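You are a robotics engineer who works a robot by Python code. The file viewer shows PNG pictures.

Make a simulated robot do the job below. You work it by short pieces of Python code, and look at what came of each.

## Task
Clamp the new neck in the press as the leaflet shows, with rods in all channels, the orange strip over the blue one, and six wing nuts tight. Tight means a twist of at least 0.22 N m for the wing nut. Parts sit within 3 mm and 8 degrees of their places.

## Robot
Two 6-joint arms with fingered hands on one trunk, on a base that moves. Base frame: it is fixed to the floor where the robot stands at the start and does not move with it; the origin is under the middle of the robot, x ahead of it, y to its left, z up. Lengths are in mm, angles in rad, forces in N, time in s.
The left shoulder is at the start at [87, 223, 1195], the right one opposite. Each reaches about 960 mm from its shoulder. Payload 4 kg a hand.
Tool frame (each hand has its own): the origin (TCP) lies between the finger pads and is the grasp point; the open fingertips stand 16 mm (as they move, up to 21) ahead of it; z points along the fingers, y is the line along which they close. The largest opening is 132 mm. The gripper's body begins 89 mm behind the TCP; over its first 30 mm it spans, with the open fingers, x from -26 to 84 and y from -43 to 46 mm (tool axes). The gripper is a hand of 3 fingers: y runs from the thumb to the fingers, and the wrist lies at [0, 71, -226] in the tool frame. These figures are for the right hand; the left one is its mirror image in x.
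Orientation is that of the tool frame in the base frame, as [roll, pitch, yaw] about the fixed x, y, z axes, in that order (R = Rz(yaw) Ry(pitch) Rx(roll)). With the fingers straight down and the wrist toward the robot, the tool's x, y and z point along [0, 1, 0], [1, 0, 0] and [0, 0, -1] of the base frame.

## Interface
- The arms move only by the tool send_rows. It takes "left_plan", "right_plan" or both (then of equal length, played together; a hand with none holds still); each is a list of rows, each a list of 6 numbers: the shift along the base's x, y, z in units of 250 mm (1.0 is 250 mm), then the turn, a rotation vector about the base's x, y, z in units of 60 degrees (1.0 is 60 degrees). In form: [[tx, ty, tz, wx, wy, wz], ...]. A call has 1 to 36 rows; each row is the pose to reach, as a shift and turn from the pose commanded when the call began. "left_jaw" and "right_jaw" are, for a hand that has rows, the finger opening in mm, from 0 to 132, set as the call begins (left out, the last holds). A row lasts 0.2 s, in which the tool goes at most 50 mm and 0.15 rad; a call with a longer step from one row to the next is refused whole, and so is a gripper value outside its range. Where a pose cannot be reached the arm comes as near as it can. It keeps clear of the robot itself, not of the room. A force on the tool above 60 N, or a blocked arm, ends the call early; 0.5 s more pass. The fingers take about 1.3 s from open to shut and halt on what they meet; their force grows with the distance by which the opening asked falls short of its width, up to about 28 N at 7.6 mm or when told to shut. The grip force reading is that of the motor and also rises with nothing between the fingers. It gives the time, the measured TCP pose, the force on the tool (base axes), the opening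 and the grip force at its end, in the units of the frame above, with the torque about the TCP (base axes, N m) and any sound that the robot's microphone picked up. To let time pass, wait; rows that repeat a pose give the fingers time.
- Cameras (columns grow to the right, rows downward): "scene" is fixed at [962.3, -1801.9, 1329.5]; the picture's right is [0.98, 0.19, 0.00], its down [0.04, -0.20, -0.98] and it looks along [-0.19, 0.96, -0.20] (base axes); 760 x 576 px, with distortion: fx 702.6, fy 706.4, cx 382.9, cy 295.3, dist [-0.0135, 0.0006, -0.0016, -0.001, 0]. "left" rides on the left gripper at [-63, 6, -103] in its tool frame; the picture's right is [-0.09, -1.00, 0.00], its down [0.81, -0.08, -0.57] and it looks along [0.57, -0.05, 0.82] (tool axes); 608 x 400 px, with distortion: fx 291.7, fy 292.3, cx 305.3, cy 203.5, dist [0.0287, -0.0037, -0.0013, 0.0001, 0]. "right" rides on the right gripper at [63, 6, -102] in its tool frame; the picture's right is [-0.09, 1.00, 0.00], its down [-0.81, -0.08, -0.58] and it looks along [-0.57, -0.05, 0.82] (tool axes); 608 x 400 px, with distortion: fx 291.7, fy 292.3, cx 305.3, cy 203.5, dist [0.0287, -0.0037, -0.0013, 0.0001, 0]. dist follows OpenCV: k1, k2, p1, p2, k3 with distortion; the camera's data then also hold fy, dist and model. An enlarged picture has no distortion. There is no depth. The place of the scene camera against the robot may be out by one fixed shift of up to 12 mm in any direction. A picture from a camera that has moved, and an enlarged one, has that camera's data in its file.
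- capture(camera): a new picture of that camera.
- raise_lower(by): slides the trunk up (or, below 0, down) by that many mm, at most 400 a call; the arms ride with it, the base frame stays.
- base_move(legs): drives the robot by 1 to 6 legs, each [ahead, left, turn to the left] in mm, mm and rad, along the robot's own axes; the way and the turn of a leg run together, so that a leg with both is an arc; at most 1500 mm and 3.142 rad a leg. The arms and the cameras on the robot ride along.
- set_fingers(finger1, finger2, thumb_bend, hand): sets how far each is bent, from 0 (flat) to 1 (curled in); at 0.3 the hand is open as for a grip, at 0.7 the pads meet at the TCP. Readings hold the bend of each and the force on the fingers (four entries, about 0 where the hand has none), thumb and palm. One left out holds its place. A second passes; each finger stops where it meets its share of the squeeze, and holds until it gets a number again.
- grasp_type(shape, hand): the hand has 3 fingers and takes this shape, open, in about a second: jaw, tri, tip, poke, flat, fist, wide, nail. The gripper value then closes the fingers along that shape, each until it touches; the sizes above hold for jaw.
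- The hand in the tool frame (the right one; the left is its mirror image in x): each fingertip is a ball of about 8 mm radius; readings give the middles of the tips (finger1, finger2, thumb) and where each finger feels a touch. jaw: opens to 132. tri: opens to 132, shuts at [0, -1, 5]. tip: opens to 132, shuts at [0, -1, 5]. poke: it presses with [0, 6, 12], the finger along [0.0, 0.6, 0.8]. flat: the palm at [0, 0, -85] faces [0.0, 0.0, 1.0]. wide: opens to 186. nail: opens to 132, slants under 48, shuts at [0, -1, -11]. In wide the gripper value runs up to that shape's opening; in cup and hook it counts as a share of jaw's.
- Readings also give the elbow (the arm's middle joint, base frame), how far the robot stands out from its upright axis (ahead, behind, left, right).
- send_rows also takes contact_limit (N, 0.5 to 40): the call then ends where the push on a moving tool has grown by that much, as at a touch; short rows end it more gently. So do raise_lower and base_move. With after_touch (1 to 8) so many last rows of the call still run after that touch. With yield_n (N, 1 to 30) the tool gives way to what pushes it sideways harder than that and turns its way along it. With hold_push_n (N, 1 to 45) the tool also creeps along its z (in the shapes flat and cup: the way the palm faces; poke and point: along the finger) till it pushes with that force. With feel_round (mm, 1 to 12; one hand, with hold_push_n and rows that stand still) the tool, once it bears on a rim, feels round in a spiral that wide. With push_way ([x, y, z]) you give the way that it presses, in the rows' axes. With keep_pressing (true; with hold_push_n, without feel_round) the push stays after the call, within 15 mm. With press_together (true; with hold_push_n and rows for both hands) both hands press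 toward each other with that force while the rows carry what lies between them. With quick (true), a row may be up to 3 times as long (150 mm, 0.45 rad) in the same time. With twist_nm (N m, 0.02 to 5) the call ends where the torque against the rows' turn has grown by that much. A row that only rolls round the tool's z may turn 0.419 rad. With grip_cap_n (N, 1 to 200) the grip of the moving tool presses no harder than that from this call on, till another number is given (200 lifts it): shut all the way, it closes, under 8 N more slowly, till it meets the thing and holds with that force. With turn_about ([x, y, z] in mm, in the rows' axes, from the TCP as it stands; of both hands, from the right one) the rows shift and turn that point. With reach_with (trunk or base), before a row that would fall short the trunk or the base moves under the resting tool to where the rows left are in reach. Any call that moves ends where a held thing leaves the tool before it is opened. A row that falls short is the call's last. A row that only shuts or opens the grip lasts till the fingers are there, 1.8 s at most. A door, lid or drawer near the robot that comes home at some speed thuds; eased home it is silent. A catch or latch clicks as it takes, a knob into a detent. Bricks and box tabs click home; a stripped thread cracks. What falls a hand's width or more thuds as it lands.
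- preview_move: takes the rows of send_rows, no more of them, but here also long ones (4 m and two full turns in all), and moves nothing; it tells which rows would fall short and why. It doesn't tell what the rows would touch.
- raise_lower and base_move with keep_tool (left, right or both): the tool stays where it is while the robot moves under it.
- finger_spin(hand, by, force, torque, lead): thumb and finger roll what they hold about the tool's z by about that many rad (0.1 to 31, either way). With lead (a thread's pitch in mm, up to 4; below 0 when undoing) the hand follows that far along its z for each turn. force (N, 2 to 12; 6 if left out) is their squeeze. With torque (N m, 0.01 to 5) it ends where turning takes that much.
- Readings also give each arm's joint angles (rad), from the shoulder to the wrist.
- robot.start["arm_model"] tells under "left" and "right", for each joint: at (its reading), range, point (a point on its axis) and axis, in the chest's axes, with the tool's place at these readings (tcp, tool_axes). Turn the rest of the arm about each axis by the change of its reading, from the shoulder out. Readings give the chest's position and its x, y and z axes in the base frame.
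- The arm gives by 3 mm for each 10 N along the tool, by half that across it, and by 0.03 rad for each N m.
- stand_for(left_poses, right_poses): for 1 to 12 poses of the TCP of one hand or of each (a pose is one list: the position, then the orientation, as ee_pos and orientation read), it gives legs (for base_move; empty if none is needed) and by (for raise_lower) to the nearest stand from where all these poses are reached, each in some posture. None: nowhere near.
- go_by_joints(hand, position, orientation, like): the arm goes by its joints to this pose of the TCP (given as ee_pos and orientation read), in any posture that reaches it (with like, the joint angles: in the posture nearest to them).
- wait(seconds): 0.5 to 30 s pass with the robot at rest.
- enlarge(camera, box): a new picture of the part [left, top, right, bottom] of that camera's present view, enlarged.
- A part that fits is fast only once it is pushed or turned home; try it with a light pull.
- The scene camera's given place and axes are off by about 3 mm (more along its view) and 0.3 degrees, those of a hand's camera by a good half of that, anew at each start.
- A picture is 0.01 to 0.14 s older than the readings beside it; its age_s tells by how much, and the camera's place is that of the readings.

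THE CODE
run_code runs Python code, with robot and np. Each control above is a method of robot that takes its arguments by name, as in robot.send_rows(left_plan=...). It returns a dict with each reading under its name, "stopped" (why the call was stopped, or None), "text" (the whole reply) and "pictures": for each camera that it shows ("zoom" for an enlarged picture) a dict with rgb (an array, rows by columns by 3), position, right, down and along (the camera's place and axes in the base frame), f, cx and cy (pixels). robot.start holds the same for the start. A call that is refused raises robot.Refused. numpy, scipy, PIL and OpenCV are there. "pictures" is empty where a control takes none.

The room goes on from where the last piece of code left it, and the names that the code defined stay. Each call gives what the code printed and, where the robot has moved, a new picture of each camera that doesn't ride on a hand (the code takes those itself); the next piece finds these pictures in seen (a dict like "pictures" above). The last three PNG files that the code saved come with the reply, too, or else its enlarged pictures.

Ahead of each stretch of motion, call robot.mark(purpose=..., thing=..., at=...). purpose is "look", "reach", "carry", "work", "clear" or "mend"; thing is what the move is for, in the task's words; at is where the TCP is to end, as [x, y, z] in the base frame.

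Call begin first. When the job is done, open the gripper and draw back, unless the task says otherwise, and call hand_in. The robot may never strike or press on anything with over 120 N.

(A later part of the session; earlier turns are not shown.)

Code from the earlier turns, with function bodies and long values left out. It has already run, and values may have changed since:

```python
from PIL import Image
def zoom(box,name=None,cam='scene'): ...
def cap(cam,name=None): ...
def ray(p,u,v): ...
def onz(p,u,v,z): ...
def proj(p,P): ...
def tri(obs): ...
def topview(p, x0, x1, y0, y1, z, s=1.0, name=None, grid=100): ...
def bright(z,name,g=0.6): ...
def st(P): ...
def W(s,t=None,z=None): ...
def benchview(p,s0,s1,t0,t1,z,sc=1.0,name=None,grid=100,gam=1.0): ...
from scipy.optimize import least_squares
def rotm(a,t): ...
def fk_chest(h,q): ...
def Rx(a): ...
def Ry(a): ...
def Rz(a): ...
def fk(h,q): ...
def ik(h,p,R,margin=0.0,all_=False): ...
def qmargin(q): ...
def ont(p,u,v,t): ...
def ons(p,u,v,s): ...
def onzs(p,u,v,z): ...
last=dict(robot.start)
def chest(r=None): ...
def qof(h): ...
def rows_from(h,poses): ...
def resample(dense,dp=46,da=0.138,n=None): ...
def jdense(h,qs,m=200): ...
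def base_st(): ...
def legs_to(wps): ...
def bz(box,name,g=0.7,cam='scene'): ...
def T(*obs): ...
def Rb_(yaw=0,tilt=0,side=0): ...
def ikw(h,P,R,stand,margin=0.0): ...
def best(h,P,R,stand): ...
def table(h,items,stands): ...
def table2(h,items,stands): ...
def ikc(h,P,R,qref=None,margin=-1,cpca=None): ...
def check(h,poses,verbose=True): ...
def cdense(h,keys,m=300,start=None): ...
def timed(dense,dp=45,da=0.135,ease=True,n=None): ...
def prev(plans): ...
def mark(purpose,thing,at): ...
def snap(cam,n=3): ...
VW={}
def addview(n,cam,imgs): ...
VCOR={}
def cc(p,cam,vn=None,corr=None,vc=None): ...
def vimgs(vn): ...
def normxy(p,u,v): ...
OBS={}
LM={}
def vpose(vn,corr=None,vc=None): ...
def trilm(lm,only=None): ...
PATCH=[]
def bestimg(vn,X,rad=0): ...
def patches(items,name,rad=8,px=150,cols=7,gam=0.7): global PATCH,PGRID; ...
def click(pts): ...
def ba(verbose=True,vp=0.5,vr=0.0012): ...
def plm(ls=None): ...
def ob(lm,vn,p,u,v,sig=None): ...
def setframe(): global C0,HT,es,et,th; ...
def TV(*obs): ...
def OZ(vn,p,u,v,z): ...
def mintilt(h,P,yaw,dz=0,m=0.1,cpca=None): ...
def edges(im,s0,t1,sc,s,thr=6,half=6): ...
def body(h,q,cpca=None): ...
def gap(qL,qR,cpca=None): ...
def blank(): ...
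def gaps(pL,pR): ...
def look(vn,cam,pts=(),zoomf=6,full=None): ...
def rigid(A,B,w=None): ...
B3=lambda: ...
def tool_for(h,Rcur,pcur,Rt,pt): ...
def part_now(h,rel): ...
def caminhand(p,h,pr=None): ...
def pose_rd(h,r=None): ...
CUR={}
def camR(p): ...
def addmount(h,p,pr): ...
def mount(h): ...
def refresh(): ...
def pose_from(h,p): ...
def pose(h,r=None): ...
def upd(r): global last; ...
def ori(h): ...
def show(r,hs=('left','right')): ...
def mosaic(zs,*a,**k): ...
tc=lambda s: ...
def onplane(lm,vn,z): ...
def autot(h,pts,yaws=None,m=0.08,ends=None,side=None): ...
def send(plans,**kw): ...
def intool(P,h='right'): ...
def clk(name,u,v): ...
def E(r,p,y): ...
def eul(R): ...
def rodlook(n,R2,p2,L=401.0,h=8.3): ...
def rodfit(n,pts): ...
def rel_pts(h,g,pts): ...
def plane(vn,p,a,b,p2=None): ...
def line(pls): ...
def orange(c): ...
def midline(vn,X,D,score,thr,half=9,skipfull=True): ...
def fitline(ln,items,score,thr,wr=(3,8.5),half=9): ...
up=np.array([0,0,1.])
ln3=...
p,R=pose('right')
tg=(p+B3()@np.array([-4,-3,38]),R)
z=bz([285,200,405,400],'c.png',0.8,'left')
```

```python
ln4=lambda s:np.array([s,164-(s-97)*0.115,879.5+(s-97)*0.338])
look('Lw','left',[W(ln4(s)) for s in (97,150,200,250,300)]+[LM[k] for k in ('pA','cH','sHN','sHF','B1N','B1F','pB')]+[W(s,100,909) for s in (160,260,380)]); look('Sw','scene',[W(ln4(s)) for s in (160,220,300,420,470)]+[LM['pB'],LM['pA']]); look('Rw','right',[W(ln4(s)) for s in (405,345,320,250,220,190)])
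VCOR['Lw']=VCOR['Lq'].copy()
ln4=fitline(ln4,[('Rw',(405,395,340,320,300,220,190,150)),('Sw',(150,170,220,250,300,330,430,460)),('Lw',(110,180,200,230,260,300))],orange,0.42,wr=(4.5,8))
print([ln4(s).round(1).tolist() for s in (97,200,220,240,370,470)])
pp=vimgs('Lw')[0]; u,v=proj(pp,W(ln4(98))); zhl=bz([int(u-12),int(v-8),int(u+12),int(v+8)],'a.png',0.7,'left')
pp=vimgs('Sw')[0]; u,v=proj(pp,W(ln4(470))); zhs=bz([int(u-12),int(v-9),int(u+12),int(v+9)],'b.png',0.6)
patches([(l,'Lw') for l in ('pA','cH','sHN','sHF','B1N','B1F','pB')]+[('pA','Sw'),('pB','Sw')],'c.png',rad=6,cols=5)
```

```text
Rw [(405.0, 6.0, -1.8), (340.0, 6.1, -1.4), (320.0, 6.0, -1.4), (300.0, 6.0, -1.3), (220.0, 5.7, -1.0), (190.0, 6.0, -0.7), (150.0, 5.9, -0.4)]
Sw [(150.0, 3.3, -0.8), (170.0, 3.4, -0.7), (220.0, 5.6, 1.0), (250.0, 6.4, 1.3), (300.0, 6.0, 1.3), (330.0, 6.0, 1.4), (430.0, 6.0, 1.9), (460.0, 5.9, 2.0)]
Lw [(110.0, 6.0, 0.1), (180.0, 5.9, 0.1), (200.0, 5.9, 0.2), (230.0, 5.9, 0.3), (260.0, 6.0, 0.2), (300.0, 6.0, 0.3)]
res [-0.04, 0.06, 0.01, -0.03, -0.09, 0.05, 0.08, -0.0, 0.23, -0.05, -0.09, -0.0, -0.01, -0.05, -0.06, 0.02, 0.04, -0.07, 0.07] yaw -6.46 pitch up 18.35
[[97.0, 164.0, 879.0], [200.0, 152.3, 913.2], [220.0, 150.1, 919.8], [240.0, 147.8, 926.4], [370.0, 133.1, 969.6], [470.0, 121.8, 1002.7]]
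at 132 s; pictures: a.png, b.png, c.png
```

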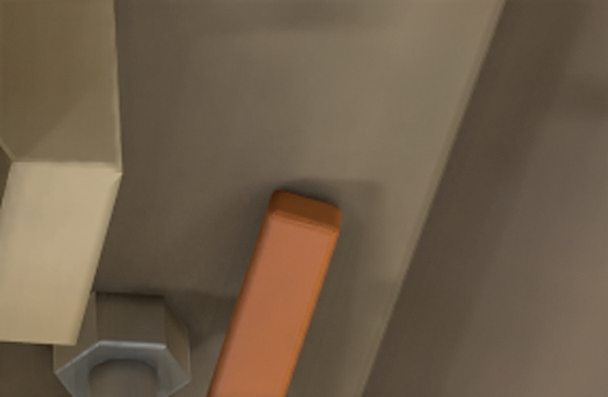

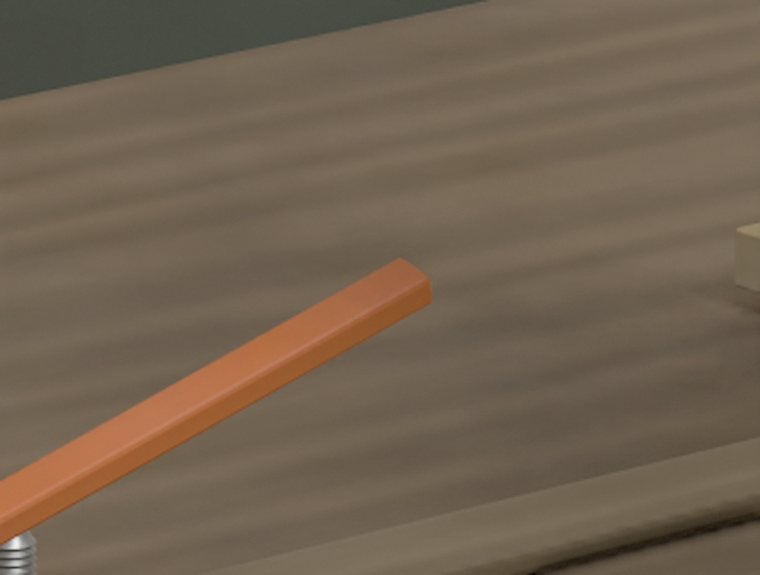

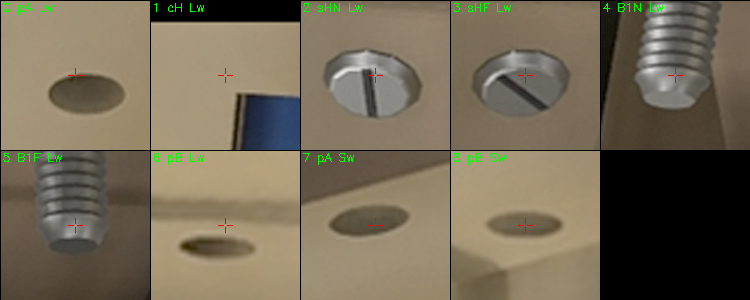

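```python
click([(370,92),(524,93),(669,98),(74,244)])
for nm,u,v in [('pA2',87,94),('pA2',369,220),('pB2',217,247),('pB2',525,224),('cH2',234,93)]: clk(nm,u,v)
ba(False); print({k:(VCOR[k][:3].round(2).tolist(),(VCOR[k][3:]*1e3).round(1).tolist()) for k in ('Lw','Lq','Lm')}); plm(['pA2','pB2','pA','pB']); print(onplane('cH2','Lw',909.4))
ln4=fitline(ln4,[('Rw',(405,340,320,300,220,190,150)),('Sw',(250,300,330,430,460)),('Lw',(110,180,200,230,260,300))],orange,0.42,wr=(4.5,8))
def frame_from(ln,s,roll):
    d=ln(s+1)-ln(s); d/=np.linalg.norm(d); y=np.cross([0,0,1.],d); y/=np.linalg.norm(y); n=np.cross(d,y)
    return np.stack([d,y,n],1)@Rx(np.deg2rad(roll))
def res(x):
    s0_,L,roll,w,h=x[:5]; F=frame_from(ln4,100,roll); P0=ln4(s0_); r=[]
    for vn,p,loc,uv,off in [('Lw',zhl,(0,-1,1),(269,210),x[5]),('Lw',zhl,(0,1,1),(337,229),x[5]),('Lw',zhl,(0,-1,-1),(275,190),x[5]),('Lw',zhl,(0,1,-1),(343,208),x[5]),('Sw',zhs,(1,1,1),(402,258),x[6]),('Sw',zhs,(1,-1,1),(431,280),x[6]),('Sw',zhs,(1,-1,-1),(431,302),x[6])]:
        X=W(P0+F@(np.array(loc)*[L,w/2,h/2]+[0,off,0])); r+=list(proj(cc(p,VW[vn]['cam'],vn),X)-uv)
    return np.array(r+[x[5]*3,x[6]*3])
so=least_squares(res,[97,400,20,6,3.4,0,0]); print(so.x.round(2).tolist(),so.fun.round(1).tolist())
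```

```text
{'Lw': ([0.04, -0.93, 0.45], [0.9, 0.5, 0.2]), 'Lq': ([-0.02, 0.17, 0.01], [0.2, -0.1, 0.2]), 'Lm': ([0.17, -0.12, 0.21], [-0.3, 0.1, 0.5])}
pA2 [73.52, 123.25, 909.16]; pB2 [448.28, 77.41, 909.3]; pA [73.49, 122.06, 909.17]; pB [448.42, 77.55, 909.28]; 
[ 62.5  96.9 909.4]
Rw [(405.0, 6.1, -0.1), (340.0, 6.2, 0.0), (320.0, 6.1, -0.0), (300.0, 6.1, -0.0), (220.0, 5.2, -0.4), (190.0, 6.0, 0.0), (150.0, 5.9, 0.0)]
Sw [(250.0, 6.3, 0.1), (300.0, 6.0, -0.1), (330.0, 6.0, -0.1), (430.0, 6.1, -0.0), (460.0, 5.9, -0.0)]
Lw [(110.0, 5.9, 0.1), (180.0, 5.9, 0.1), (200.0, 5.9, 0.2), (230.0, 5.9, 0.3), (260.0, 6.0, 0.2), (300.0, 6.0, 0.4)]
res [-0.08, 0.03, -0.03, -0.04, -0.39, 0.04, 0.07, 0.01, -0.2, -0.18, -0.01, 0.02, -0.11, -0.01, 0.06, 0.14, 0.09, 0.28] yaw -6.43 pitch up 18.4
[97.41, 399.05, 16.35, 5.61, 3.01, 0.18, -0.41] [1.2, -0.4, 0.2, 1.3, -0.1, -1.7, -1.5, 0.8, -1.7, 0.1, -0.4, 0.5, 1.8, -1.1, 0.6, -1.2]
at 132 s; pictures: none, as the robot has not moved
```

```python
tc=lambda s:100.75-0.00215*(s-80)
F=frame_from(ln4,240,16.3); RGL=B3()@np.stack([F[:,0],-F[:,1],-F[:,2]],1)
TGL=W(ln4(240))-RGL@np.array([0,-0.5,4.6])
keys=[(W(-40,102,1015),Rb_(180,0,-12)),(W(110,112,1025),Rb_(178,-8,-15)),(TGL-RGL[:,2]*95,RGL),(TGL-RGL[:,2]*60,RGL),(TGL-RGL[:,2]*16,RGL)]
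pL=timed(cdense('left',keys),dp=35); check('left',pL); gaps(pL,[]); print([st(p).round().tolist() for p,R in pL])
mark('mend','orange strip',TGL)
ok=prev({'left':pL})
```

```text
left: 14 rows, min margin 0.14 at 6, max dq 0.15, elbow z>= 1177, end q [1.34, -0.45, 0.0, 1.94, 1.01, -1.6, 1.83]
  arm gap 39 at 10
[[-114.0, 99.0, 1004.0], [-81.0, 100.0, 1010.0], [-48.0, 102.0, 1014.0], [-14.0, 103.0, 1017.0], [19.0, 105.0, 1021.0], [53.0, 107.0, 1023.0], [86.0, 110.0, 1025.0], [120.0, 113.0, 1025.0], [153.0, 115.0, 1024.0], [186.0, 119.0, 1021.0], [213.0, 126.0, 1007.0], [222.0, 134.0, 976.0], [230.0, 140.0, 954.0], [233.0, 142.0, 945.0]]
every row is in reach
at 132 s; pictures: scene
```

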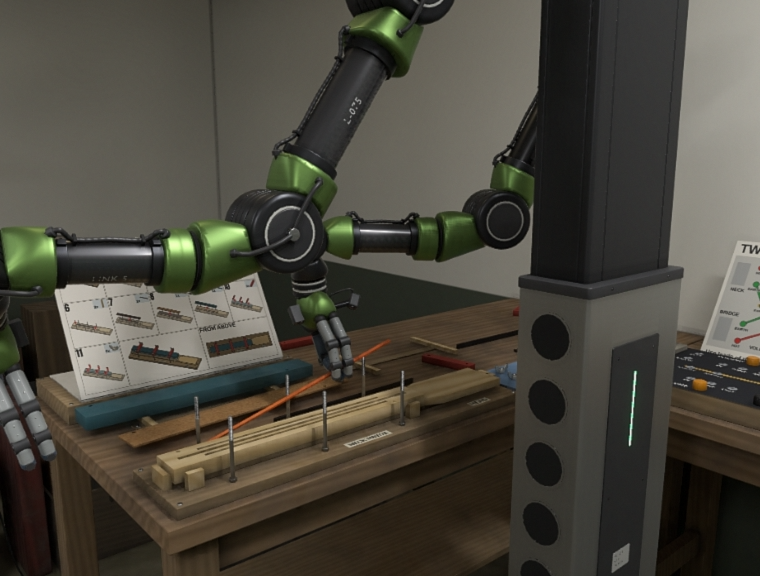

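```python
pL=timed(cdense('left',keys),dp=28)
send({'left':pL},left_jaw=15); print(last['left_fingertips'])
Lx=CUR['left'][0]; addview('Lx','left',[Lx]); Image.fromarray(Lx['rgb']).save('a.png')
look('Lx','left',[W(ln4(s)) for s in (190,215,270,300)]+[LM['B2F']]); look('Rx','right',[W(ln4(s)) for s in (405,345,320,220,190)]); look('Sx','scene',[W(ln4(s)) for s in (220,300,430)]); bright(VW['Sx']['imgs'][1],'b.png')
ln5=fitline(ln4,[('Lx',(190,205,220,265,290,320)),('Sx',(215,250,300,330,430,460)),('Rx',(405,340,320,300,190,150))],orange,0.42,wr=(4.5,8))
print(ln4(240),ln5(240)); Image.fromarray(CUR['right'][0]['rgb']).save('c.png')
```

```text
t 135.7 stopped: None base [ 581.7 -113.6] 0.1 chest z 1554.1
  left [236.02, 143.18, 944.96] yaw/tilt/side [178.94, -15.44, -19.03] F [0.4, 0.0, 0.1] T [-0.02, -0.02, -0.01] w 14.5 gf 0.0 q [1.33, -0.45, 0.0, 1.93, 1.01, -1.59, 1.83]
  >> ["left joints allow a turn about the tool's z of: [0.698, -0.873]"]
   miss left [2.84, 1.01, 0.01] mrad [-0.3, -0.5, 2.1]
[[-11.8, 14.7, 5.3], [11.4, 14.7, 5.2], [-0.2, -15.7, 4.0]]
Lx [(190.0, 6.1, -2.1), (220.0, 6.0, -2.0), (265.0, 5.9, -2.0), (290.0, 5.9, -2.0), (320.0, 6.1, -1.9)]
Sx [(215.0, 5.6, -1.0), (300.0, 6.0, -0.8), (330.0, 6.0, -0.8), (430.0, 5.8, -0.6), (460.0, 5.6, -0.6)]
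Rx [(405.0, 6.1, -0.0), (340.0, 6.1, 0.1), (320.0, 6.1, 0.0), (300.0, 6.1, 0.0)]
res [0.08, -0.11, -0.42, -0.58, -0.73, 0.41, 0.3, 0.19, 0.06, 0.02, -0.22, 0.33, 0.41, 0.55] yaw -6.9 pitch up 18.45
[240.  147.7 926.3] [240.  149.4 926.9]
at 136 s; pictures: scene, a.png, b.png, c.png
```

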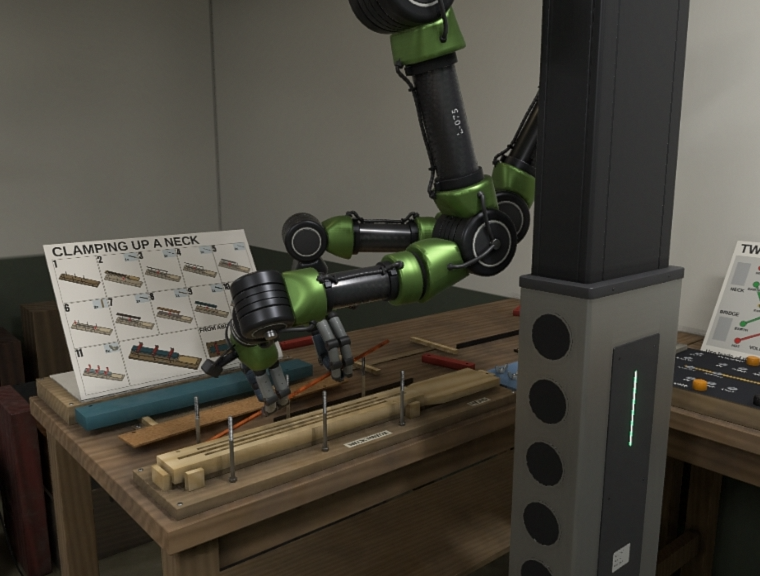

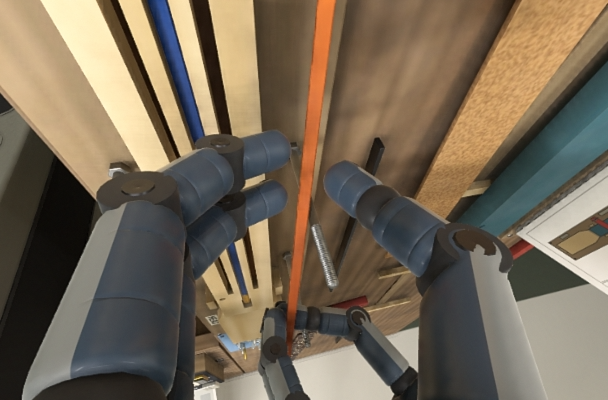

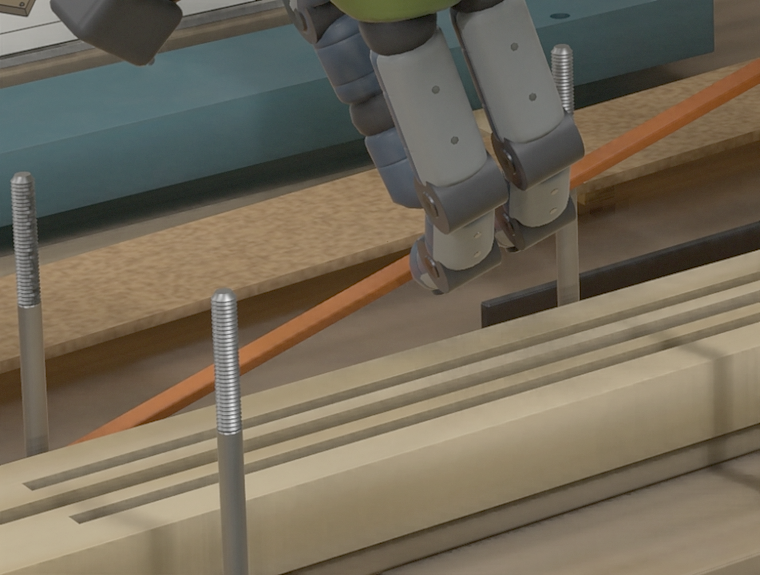

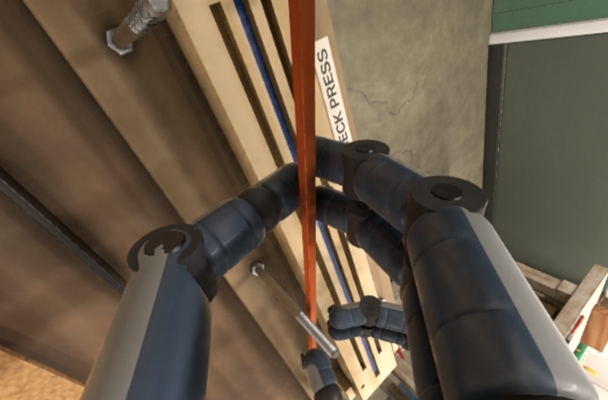

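```python
look('Lx','left',[LM[k] for k in ('B2F','B3F','pB2','corkB','cT')]); look('Rx','right',[LM[k] for k in ('B2F','B3F','pA2','cH2') if k in LM])
patches([(l,'Lx') for l in ('B2F','B3F','pB2','corkB','sTF')]+[(l,'Rx') for l in ('B2F','B3F','pA2')],'a.png',rad=6,cols=5)
print(CUR['right'][0]['position'],VW['Rw']['imgs'][0]['position'])
```

```text
[ 673.8 -620.3 1059.9] [ 673.9 -620.3 1059.8]
at 136 s; pictures: a.png
```

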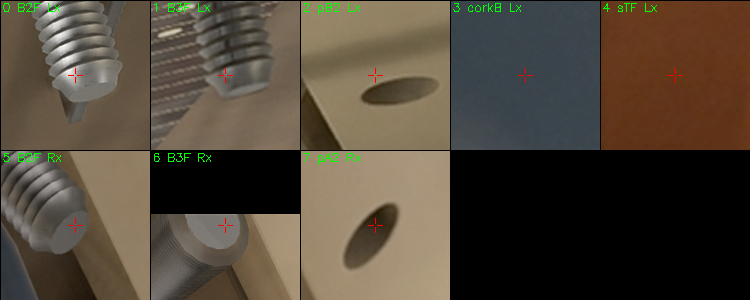

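```python
def anchor(vn,vp=1.0,vr=0.002,quiet=False):
    o_=[(LM[l],xy,sg) for (l,v),(xy,sg) in OBS.items() if v==vn and l in LM and sum(1 for k in OBS if k[0]==l and k[1]!=vn)>1]
    def res(x):
        o,R=vpose(vn,None,x*[1,1,1,.002,.002,.002]); r=[]
        for X,xy,sg in o_:
            Y=R.T@(X-o); r+=list((Y[:2]/Y[2]-xy)/np.hypot(sg,0.12/Y[2]))
        return np.r_[r,x[:3]/vp,x[3:]*.002/vr]
    so=least_squares(res,np.zeros(6),loss='soft_l1',f_scale=3); VCOR[vn]=so.x*[1,1,1,.002,.002,.002]
    if not quiet: print(vn,len(o_),'pts',VCOR[vn][:3].round(2).tolist(),(VCOR[vn][3:]*1e3).round(1).tolist(),'res',so.fun[:-6].round(1).tolist())
def pose_a(h,vn):
    return pose_from(h,cc(VW[vn]['imgs'][0],h,vn,corr=np.zeros(6)))
def to_cmd(h,vn,tg):
    "true target -> target in terms of pose(h)"
    p,R=pose(h); pa,Ra=pose_a(h,vn); return (tg[0]-pa+p, tg[1]@Ra.T@R)
click([(89,93),(244,89),(400,91),(65,235),(213,229),(371,236)])
anchor('Lx'); anchor('Rx')
ln5=fitline(ln4,[('Lx',(190,220,265,290,320)),('Sx',(250,300,330,430,460)),('Rx',(405,340,320,300))],orange,0.42,wr=(4.5,8))
print(ln4(240),ln5(240),st(pose_a('left','Lx')[0]))
F=frame_from(ln5,240,16.3); RGL=B3()@np.stack([F[:,0],-F[:,1],-F[:,2]],1)
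TGL=W(ln5(239))-RGL@np.array([0,-0.5,4.6])
tg=to_cmd('left','Lx',(TGL,RGL))
send({'left':timed(cdense('left',[tg]),dp=6)},contact_limit=3)
z=bz([220,100,380,240],'a.png',0.8,'left'); z=bz([245,385,305,430],'b.png',0.6); z=bz([280,290,400,400],'c.png',0.8,'right')
```

```text
Lx 3 pts [-0.88, -1.68, -0.82] [-0.3, -2.3, 0.4] res [0.2, -0.4, 0.2, 0.2, -0.5, -0.0]
Rx 3 pts [0.9, -0.5, 0.34] [0.4, -1.0, 0.2] res [0.8, -0.3, -0.2, 0.1, -0.6, 0.2]
Lx [(190.0, 6.1, -0.8), (220.0, 6.0, -0.7), (265.0, 5.9, -0.6), (290.0, 6.0, -0.5), (320.0, 6.1, -0.4)]
Sx [(300.0, 6.0, -0.8), (330.0, 6.0, -0.8), (430.0, 5.8, -0.6), (460.0, 5.6, -0.6)]
Rx [(405.0, 6.1, 0.8), (340.0, 6.1, 0.8), (320.0, 6.1, 0.8), (300.0, 6.1, 0.7)]
res [0.01, -0.01, -0.07, -0.09, -0.08, 0.17, 0.08, -0.0, -0.02, -0.06, 0.08, 0.06, 0.09] yaw -6.63 pitch up 18.33
[240.  147.7 926.3] [240.  147.9 927.6] [234.5 142.2 943.8]
t 136.8 stopped: None base [ 581.7 -113.6] 0.1 chest z 1554.1
  left [236.88, 147.47, 931.46] yaw/tilt/side [178.91, -15.5, -18.99] F [0.4, -0.3, 0.7] T [0.02, 0.0, 0.0] w 14.5 gf 0.1 q [1.31, -0.44, 0.0, 1.89, 1.02, -1.56, 1.82]
  >> ["left joints allow a turn about the tool's z of: [0.698, -0.873]"]
   miss left [-2.13, 0.03, -0.95] mrad [-0.4, -1.0, 3.1]
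at 137 s; pictures: scene, a.png, b.png, c.png
```

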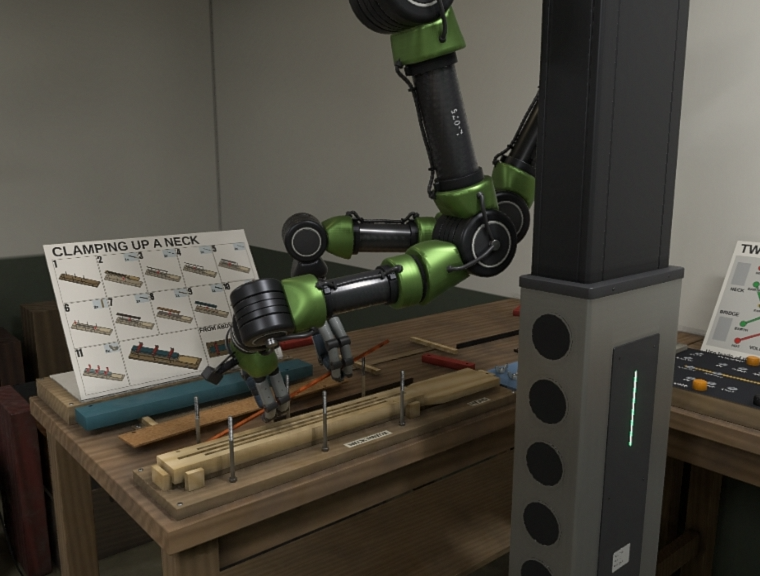

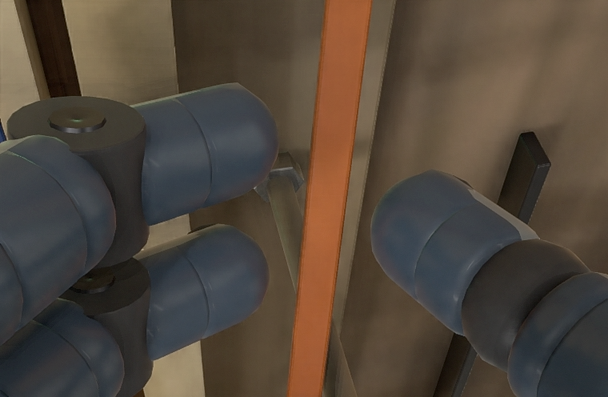

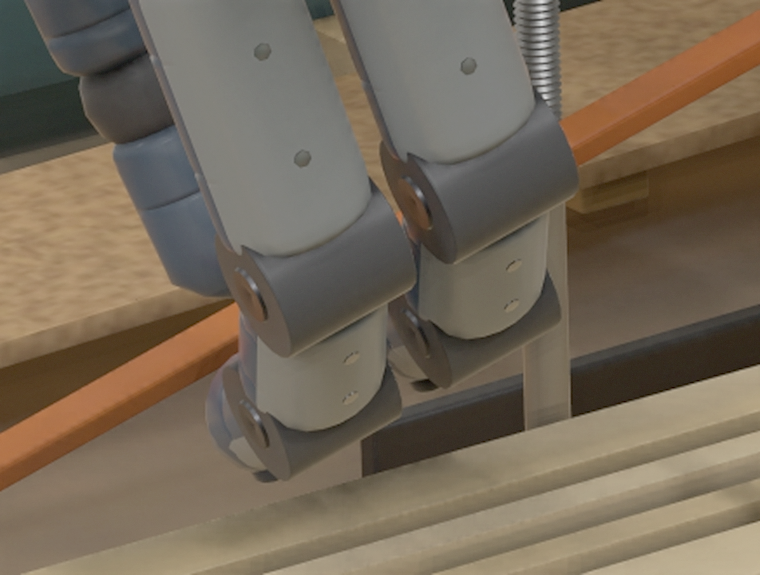

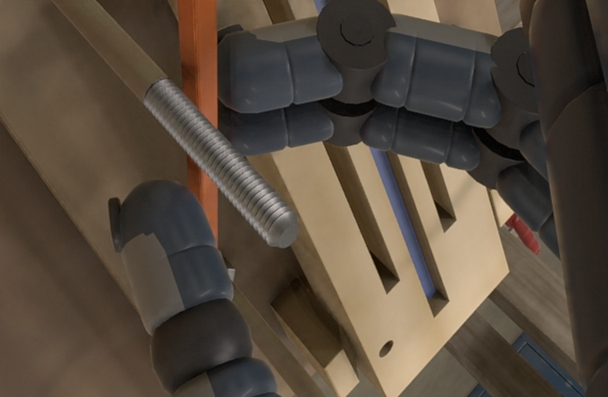

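```python
zly=zoom([220,100,380,240],cam='left'); zry=zoom([280,290,400,400],cam='right'); addview('Ly','left',[CUR['left'][0],zly]); VW['Rx']['imgs'].append(zry)
look('Ly','left',[LM[k] for k in ('B2F','B3F','pB2')])
patches([(l,'Ly') for l in ('B2F','B3F','pB2')],'a.png',rad=6,cols=3)
def instrip(P): return (F.T@(np.array(P)-ln5(239))).round(2).tolist()
print('tcp cam',instrip(st(pose('left')[0])),'tcp read',instrip(st(pose_rd('left')[0])))
for nm,a,b in [('thumb',(428,228),(160,220)),('f head',(218,280),(262,72)),('f heel',(222,142),(252,122))]:
    X,e=TV(('Ly',zly,*a),('Rx',zry,*b)); print(nm,instrip(X),e)
```

```text
tcp cam [-0.62, 0.54, 4.71] tcp read [-0.67, -1.18, 6.48]
thumb [-1.12, 15.51, 0.54] [1.44, 1.44]
f head [10.53, -15.61, 2.45] [1.89, 1.89]
f heel [-12.7, -14.96, 1.94] [1.07, 1.07]
at 137 s; pictures: a.png
```

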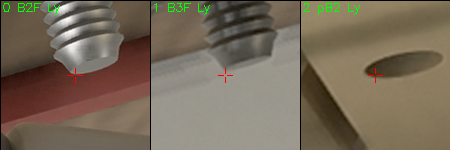

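```python
click([(93,66),(248,63),(403,64)]); anchor('Ly')
pa,Ra_=pose_a('left','Ly'); print('tcp anchored',instrip(st(pa)),[instrip(st(pa+Ra_@np.array(v))) for v in last['left_fingertips']])
for nm,a,b in [('thumb',(428,228),(160,220)),('f head',(218,280),(262,72)),('f heel',(222,142),(252,122))]:
    X,e=TV(('Ly',zly,*a),('Rx',zry,*b)); print(nm,instrip(X),e)
```

```text
Ly 3 pts [-1.22, 0.35, -0.72] [-0.7, -2.1, 0.5] res [0.1, 0.0, 0.0, -0.0, -0.3, 0.1]
tcp anchored [-0.54, -0.93, 5.54] [[-12.29, -15.66, 0.22], [10.91, -15.59, 0.33], [-0.79, 14.77, 1.55]]
thumb [-0.69, 14.89, 0.56] [0.73, 0.73]
f head [10.65, -16.4, 2.65] [1.08, 1.08]
f heel [-12.6, -15.72, 2.08] [0.29, 0.29]
at 137 s; pictures: none, as the robot has not moved
```

```python
p,R=pose('left'); dv=B3()@F@np.array([0,0.4,-1.1])
send({'left':[(p+dv,R)]})
send({'left':[pose('left')]},left_jaw=0,grip_cap_n=11)
print(last['left_finger forces'],last.get('left_touch'),last['left_fingertips'])
z=bz([220,100,380,240],'a.png',0.8,'left'); z=bz([190,330,420,450],'b.png',0.6); z=bz([240,100,400,400],'c.png',0.8,'right')
```

```text
t 137.6 stopped: None base [ 581.7 -113.6] 0.1 chest z 1554.1
  left [237.51, 147.62, 932.05] yaw/tilt/side [178.83, -15.6, -18.97] F [-0.4, 0.5, 0.3] T [0.01, -0.03, 0.01] w 14.5 gf 0.0 q [1.31, -0.44, 0.0, 1.89, 1.02, -1.55, 1.81]
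  >> ["left joints allow a turn about the tool's z of: [0.698, -0.873]"]
   miss left [0.26, -0.51, 1.48] mrad [1.8, 0.4, -1.3]
t 138.9 stopped: stopped in row 1 (right hand): the held thing left the tool; the commanded pose is now the measured one base [ 581.7 -113.6] 0.1 chest z 1554.1
  left [237.61, 147.46, 931.83] yaw/tilt/side [178.84, -15.6, -18.97] F [0.3, 0.5, 0.8] T [-0.02, 0.02, -0.02] w 4.1 gf 10.7 q [1.31, -0.44, 0.0, 1.89, 1.02, -1.55, 1.81]
  >> ["left joints allow a turn about the tool's z of: [0.698, -0.873]", 'stopped in row 1 (right hand): the held thing left the tool; the commanded pose is now the measured one']
   miss left [0.1, -0.16, -0.21] mrad [-0.1, -0.1, 0.1]
[4.9, 4.9, 0.0, 0.0, 10.2, 0.1] [[-11.1, 4.2, 3.3], [12.6, 3.2, 2.8], [-0.3, -2.6, 2.9]] [[-12.3, 8.5, 5.0], [11.6, 7.7, 5.0], [0.2, -8.3, 3.2]]
at 139 s; pictures: scene, a.png, b.png, c.png
```

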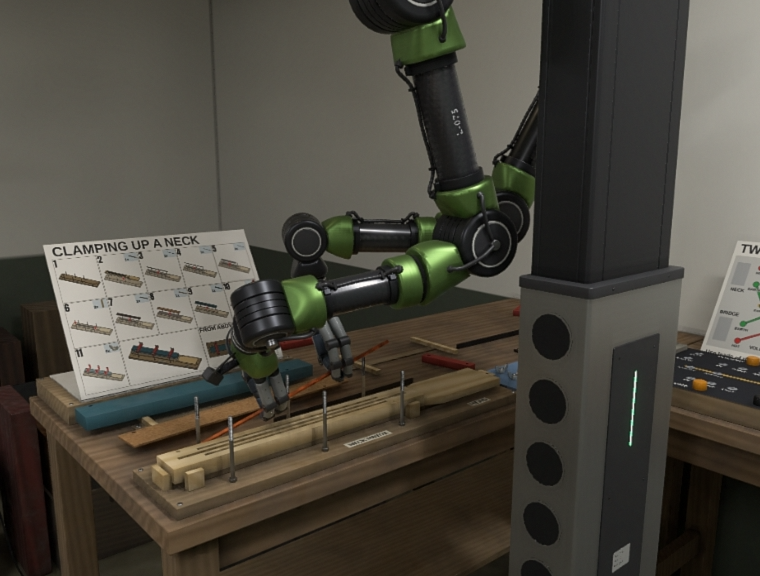

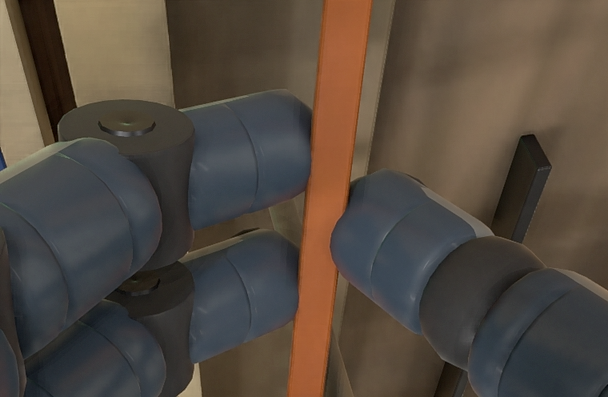

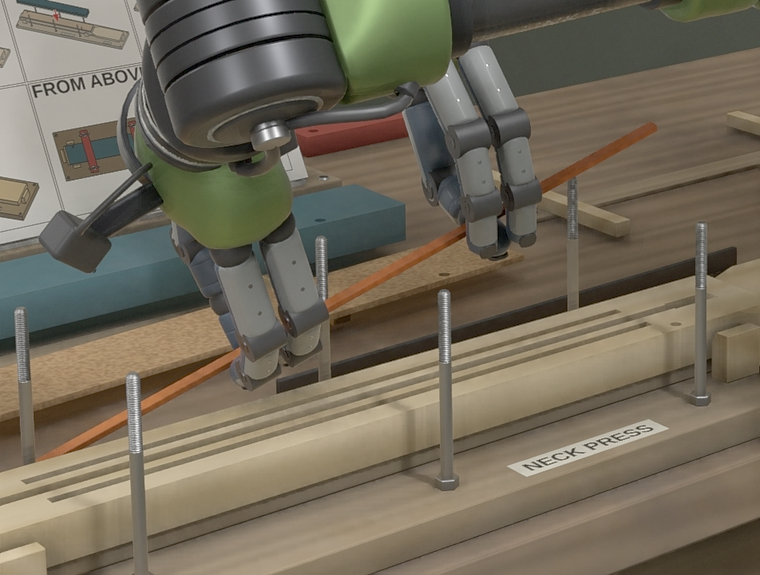

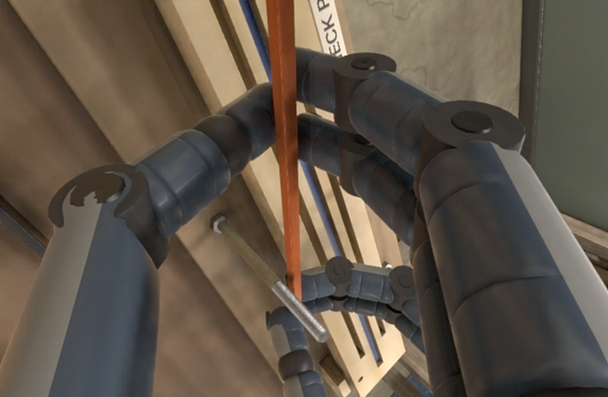

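```python
gp_o2=pose_a('left','Ly'); gp_o2=(gp_o2[0]+dv,gp_o2[1])
p,R=pose('right'); mark('clear','orange strip',W(590,100,1005))
keys=[(p-R[:,2]*25,R),(p-R[:,2]*70+B3()@[15,0,0],R),(W(490,200,1035),Rb_(172,22,-4)),(W(570,150,1025),Rb_(178,8,0)),(W(590,100,1005),Rb_(180,0,0))]
pR=[(p,R)]*2+timed(cdense('right',keys),dp=35); check('right',pR); gaps([],pR); print([st(p).round().tolist() for p,R in pR])
if prev({'right':pR}):
    send({'right':pR},right_jaw=60,grip_cap_n=24)
    print(last['left_finger forces'],last['left_finger_force']); Image.fromarray(CUR['right'][0]['rgb']).save('a.png')
```

```text
right: 14 rows, min margin 0.15 at 5, max dq 0.13, elbow z>= 1178, end q [-1.3, -0.43, 0.0, 2.21, -0.67, -1.56, -1.91]
  arm gap 8 at 13
[[370.0, 129.0, 966.0], [370.0, 129.0, 966.0], [370.0, 141.0, 982.0], [375.0, 159.0, 1007.0], [394.0, 176.0, 1025.0], [423.0, 188.0, 1031.0], [454.0, 196.0, 1034.0], [485.0, 200.0, 1035.0], [516.0, 193.0, 1034.0], [544.0, 177.0, 1031.0], [566.0, 155.0, 1026.0], [582.0, 128.0, 1017.0], [588.0, 109.0, 1009.0], [590.0, 100.0, 1005.0]]
every row is in reach
t 143.9 stopped: None base [ 581.8 -113.6] 0.1 chest z 1553.4
  right [589.34, 100.35, 1005.52] yaw/tilt/side [179.98, 0.09, 0.07] F [-0.6, 0.0, 0.1] T [-0.0, 0.04, -0.02] w 59.3 gf 0.1 q [-1.29, -0.42, 0.0, 2.2, -0.67, -1.56, -1.92]
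  >> ["right joints allow a turn about the tool's z of: [0.524, -0.873]"]
   miss right [-0.66, 0.35, 0.52] mrad [-1.6, 1.2, -0.4]
[4.7, 5.0, 0.0, 0.0, 9.9, 0.1] 10.6
at 144 s; pictures: scene, a.png
```

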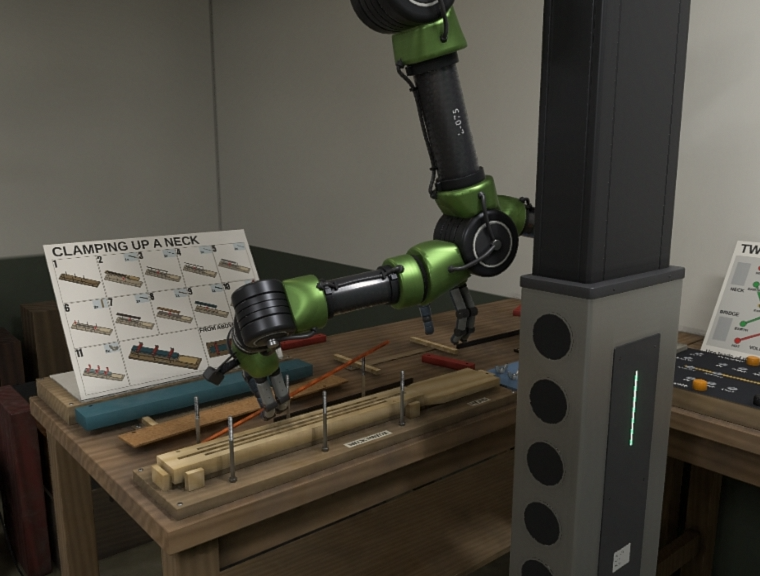

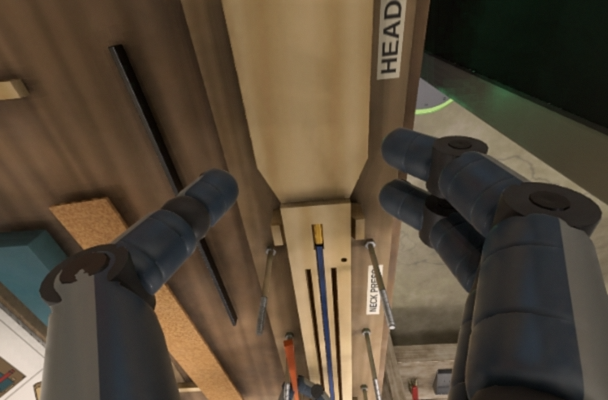

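```python
ys=np.rad2deg(np.arctan((ln5(241)-ln5(240))[1]))
rel_o=(gp_o2,F,ln5(239))
def tool_at(rel,Rt,pt):
    (p0,R0),Rp,pp=rel; D=Rt@Rp.T; B=B3(); return W(D@(st(p0)-pp)+np.array(pt,float)),B@D@B.T@R0
print(eul(F))
keys=[tool_at(rel_o,E(12,-12,ys),(238,148,950)),tool_at(rel_o,E(5,-3,ys),(236,148.3,978)),tool_at(rel_o,E(0,0,ys),(234,148.5,997)),tool_at(rel_o,E(0,0,-3),(224,122,1000)),tool_at(rel_o,E(0,0,-0.12),(215,101,992)),tool_at(rel_o,E(0,0,-0.12),(214.6,100.5,965)),tool_at(rel_o,E(0,0,-0.12),(214.6,100.5,932))]
keys=[to_cmd('left','Ly',k) if False else k for k in keys]
pL=timed(cdense('left',keys),dp=18,da=0.08); check('left',pL)
pR=timed(cdense('right',[(W(660,100,1005),Rb_(180,0,12))]),n=5); check('right',pR); g=gaps(pL,pR)
for p,R in pL:
    B=B3(); D=B.T@R@gp_o2[1].T@B; f=lambda s:D@(ln5(s)-st(gp_o2[0]))+st(p); a,b=f(97.4),f(475); l=lambda s:a+(b-a)*(s-a[0])/(b[0]-a[0])
    print(st(p).round(),'B1',l(119)[1:].round(1),'B2',l(279)[1:].round(1),'B3',l(439)[1:].round(1))
```

```text
[16.3, -18.22, -6.63]
  left: 14 rows, min margin 0.27 at 7, max dq 0.11, elbow z>= 1202, end q [1.19, -0.59, 0.0, 2.1, 0.67, -1.28, 1.83]
  right: 5 rows, min margin 0.22 at 4, max dq 0.13, elbow z>= 1204, end q [-1.01, -0.75, 0.0, 2.35, -0.54, -1.1, -1.93]
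  arm gap 22 at 0
[238. 146. 940.] B1 [161.8 901.1] B2 [143.4 947.3] B3 [124.9 993.4]
[237. 147. 952.] B1 [161.8 921.5] B2 [143.2 957.3] B3 [124.6 993.1]
[236. 147. 963.] B1 [161.7 939.9] B2 [143.3 965.6] B3 [124.8 991.4]
[236. 147. 973.] B1 [161.8 957.1] B2 [143.3 973. ] B3 [124.9 988.9]
[235. 148. 985.] B1 [161.9 975.1] B2 [143.3 982.1] B3 [124.7 989.2]
[234. 148. 998.] B1 [162.  993.2] B2 [143.3 994. ] B3 [124.6 994.7]
[ 229.  136. 1004.] B1 [146.2 999.2] B2 [132.3 999.4] B3 [118.4 999.7]
[ 223.  120. 1004.] B1 [ 126.1 1000. ] B2 [ 118.1 1000. ] B3 [ 110.2 1000. ]
[ 217.  105. 1001.] B1 [107.2 996.3] B2 [105.1 996.3] B3 [102.9 996.3]
[214. 100. 987.] B1 [100.9 982.3] B2 [100.5 982.3] B3 [100.2 982.3]
[214. 100. 970.] B1 [100.7 965.6] B2 [100.4 965.6] B3 [100.  965.6]
[214. 100. 953.] B1 [100.7 948.8] B2 [100.4 948.8] B3 [100.  948.8]
[214. 100. 941.] B1 [100.7 937. ] B2 [100.4 937. ] B3 [100. 937.]
[214. 100. 936.] B1 [100.7 932. ] B2 [100.4 932. ] B3 [100. 932.]
at 144 s; pictures: none, as the robot has not moved
```

```python
mark('carry','orange strip',W(215,100,924))
if prev({'left':pL,'right':pR}):
    send({'left':pL,'right':pR}); print(last['left_finger forces'])
    Image.fromarray(CUR['left'][0]['rgb']).save('a.png'); Image.fromarray(CUR['right'][0]['rgb']).save('b.png'); z=bz([160,370,420,480],'c.png',0.6)
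```

```text
left hand would fall short: row 5, 6, 7, 8 (row 5: the arm would meet the robot's body; short by 9.0 mm and 0.052 rad; another posture of the arm reaches the last pose; with reach_with the robot looks for a place from which the rows are in reach)
left fingertips at the last pose, as now bent (base frame): [[595.0, -852.0, 930.0], [610.0, -833.0, 930.0], [588.0, -831.0, 932.0]]
right fingertips at the last pose, as now bent (base frame): [[912.0, -503.0, 997.0], [897.0, -521.0, 1002.0], [844.0, -464.0, 1000.0]]
at 144 s; pictures: scene
```

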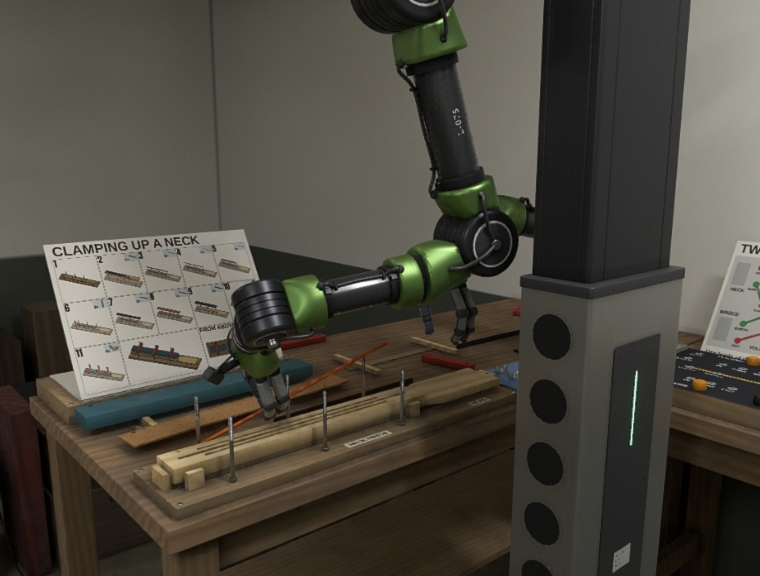

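```python
def lt(s): return ln5(s)[1]
keys=[tool_at(rel_o,E(16,-12,ys),(234,lt(234),950)),tool_at(rel_o,E(16,-3,ys),(218,lt(218),978)),tool_at(rel_o,E(16,0,ys),(204,lt(204),998)),tool_at(rel_o,E(10,0,-3),(200,122,1001)),tool_at(rel_o,E(2,0,-0.12),(205,101,992)),tool_at(rel_o,E(0,0,-0.12),(212,100.5,965)),tool_at(rel_o,E(0,0,-0.12),(215.4,100.5,932))]
pL=timed(cdense('left',keys),dp=18,da=0.08); check('left',pL); g=gaps(pL,pR)
for p,R in pL:
    B=B3(); D=B.T@R@gp_o2[1].T@B; f=lambda s:D@(ln5(s)-st(gp_o2[0]))+st(p); a,b=f(97.4),f(475); l=lambda s:a+(b-a)*(s-a[0])/(b[0]-a[0])
    print(st(p).round(),'heel',a.round(),'B1',l(119)[1:].round(1),'B2',l(279)[1:].round(1),'cam',st(p+R@[-70,6,-100]).round())
ok=prev({'left':pL,'right':pR})
```

```text
left: 14 rows, min margin 0.30 at 8, max dq 0.08, elbow z>= 1202, end q [1.18, -0.59, 0.0, 2.1, 0.67, -1.27, 1.83]
  arm gap 19 at 0
[236. 147. 941.] heel [ 94. 165. 897.] B1 [161.9 904.3] B2 [143.4 949. ] cam [ 140.  123. 1013.]
[231. 147. 956.] heel [ 87. 166. 923.] B1 [162.  929.5] B2 [143.4 961.6] cam [ 141.  124. 1035.]
[225. 148. 969.] heel [ 79. 167. 946.] B1 [162.  951.2] B2 [143.4 971. ] cam [ 141.  124. 1054.]
[217. 149. 982.] heel [ 69. 168. 970.] B1 [162.  972.6] B2 [143.4 981.1] cam [ 139.  124. 1072.]
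[208. 150. 996.] heel [ 60. 169. 989.] B1 [162.2 990.2] B2 [143.4 993. ] cam [ 133.  124. 1089.]
[ 201.  143. 1004.] heel [  52.  159. 1001.] B1 [ 152.6 1000.3] B2 [136.7 999.4] cam [ 129.  119. 1100.]
[ 200.  126. 1005.] heel [  50.  137. 1001.] B1 [ 132.8 1001. ] B2 [ 122.5 1000.8] cam [ 128.  105. 1102.]
[ 200.  113. 1004.] heel [  51.  119. 1000.] B1 [116.5 999.8] B2 [111.1 999.9] cam [ 129.   96. 1102.]
[ 203.  102. 1000.] heel [ 53. 105. 995.] B1 [104.1 995.3] B2 [102.6 995.4] cam [ 133.   91. 1099.]
[208. 100. 986.] heel [ 58. 101. 982.] B1 [100.7 981.6] B2 [100.6 981.6] cam [ 138.   93. 1086.]
[211. 100. 970.] heel [ 62. 101. 965.] B1 [100.7 965.2] B2 [100.4 965.2] cam [ 141.   94. 1070.]
[214. 100. 953.] heel [ 64. 101. 949.] B1 [100.7 948.7] B2 [100.4 948.7] cam [ 144.   94. 1053.]
[215. 100. 941.] heel [ 65. 101. 937.] B1 [100.7 937. ] B2 [100.4 937. ] cam [ 145.   94. 1041.]
[215. 100. 936.] heel [ 65. 101. 932.] B1 [100.7 932. ] B2 [100.4 932. ] cam [ 145.   94. 1036.]
every row is in reach
at 144 s; pictures: scene
```

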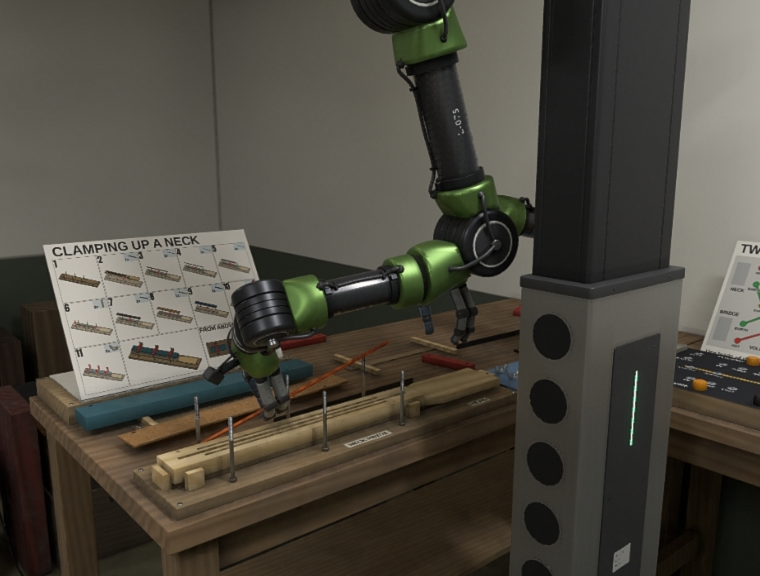

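```python
send({'left':pL,'right':pR}); print(last['left_finger forces'])
Image.fromarray(CUR['left'][0]['rgb']).save('a.png'); Image.fromarray(CUR['right'][0]['rgb']).save('b.png'); z=bz([160,370,420,480],'c.png',0.6)
```

```text
t 147.8 stopped: None base [ 581.7 -113.6] 0.1 chest z 1554.3
  left [213.36, 100.31, 936.35] yaw/tilt/side [-179.98, -0.32, -0.09] F [0.9, -0.3, 0.1] T [0.02, 0.01, 0.0] w 0.0 gf 11.0 q [1.19, -0.59, 0.0, 2.09, 0.68, -1.28, 1.83]
  right [660.9, 98.71, 1004.76] yaw/tilt/side [179.99, -0.11, 11.93] F [-0.4, -0.6, 0.6] T [-0.02, -0.0, 0.0] w 59.3 gf 0.1 q [-1.03, -0.75, 0.0, 2.35, -0.55, -1.11, -1.91]
  >> ["left joints allow a turn about the tool's z of: [1.047, -0.175]", "right joints allow a turn about the tool's z of: [1.222, -0.349]"]
   miss left [-1.45, 0.37, -0.08] mrad [4.8, -1.0, -0.8]
   miss right [0.9, -1.29, -0.24] mrad [1.8, -1.2, -0.1]
[0.1, 0.0, 0.0, 0.0, 0.0, 0.0]
at 148 s; pictures: scene, a.png, b.png, c.png
```

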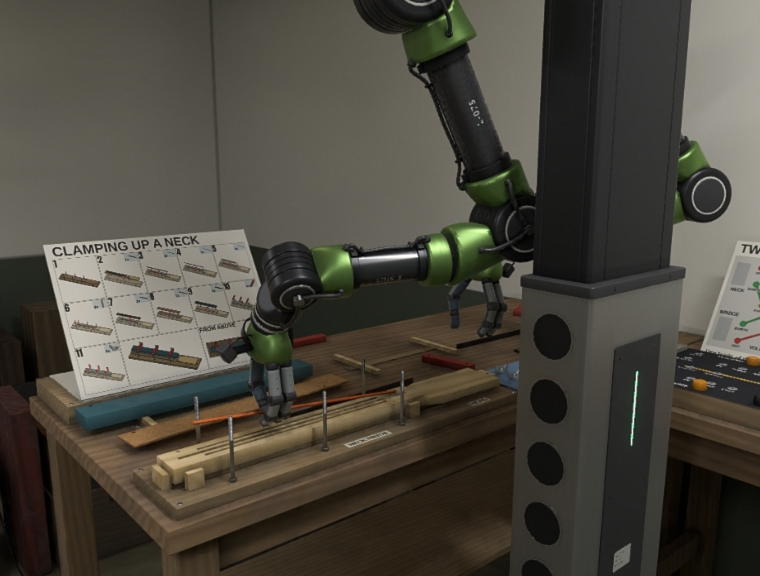

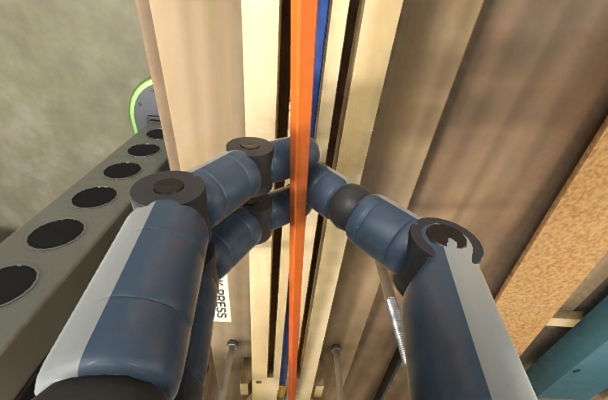

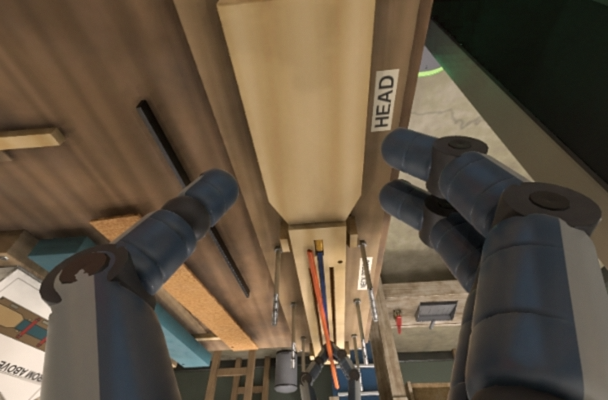

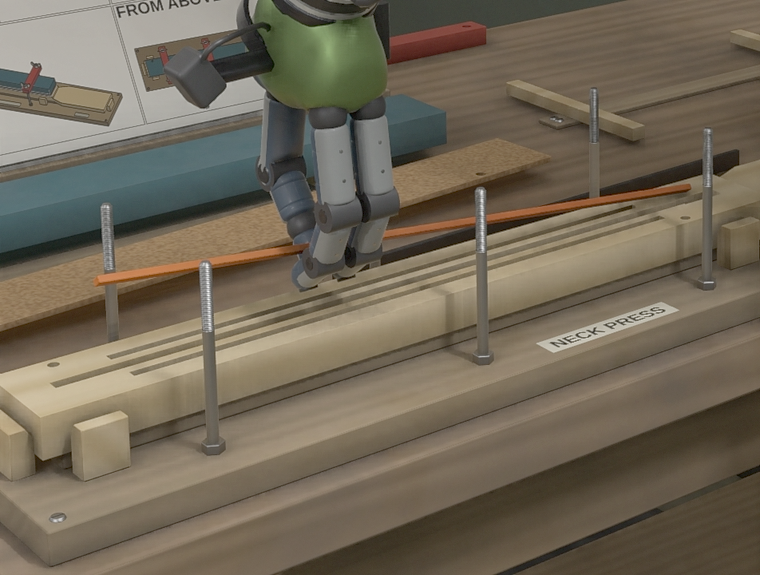

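```python
ln6=lambda s:np.array([s,95+(s-65)*0.028,962-(s-65)*0.127])
look('Lz','left',[W(ln6(s)) for s in (165,190,250,300,370)]+[LM[k] for k in ('pB2','B2F','B2N')]); look('Rz','right',[W(ln6(s)) for s in (465,350,250,120)]+[LM[k] for k in ('pB2','B3F','B3N','B2F','B2N')]); look('Sz','scene',[W(ln6(s)) for s in (65,150,330,465)])
patches([(l,'Lz') for l in ('B2F','pB2')]+[(l,'Rz') for l in ('pB2','B3F','B3N','B2F','B2N')],'a.png',rad=6,cols=7)
PA=list(PATCH); bright(VW['Rz']['imgs'][1],'b.png'); z=bz([250,110,370,240],'c.png',0.8,'left')
```

```text
at 148 s; pictures: a.png, b.png, c.png
```

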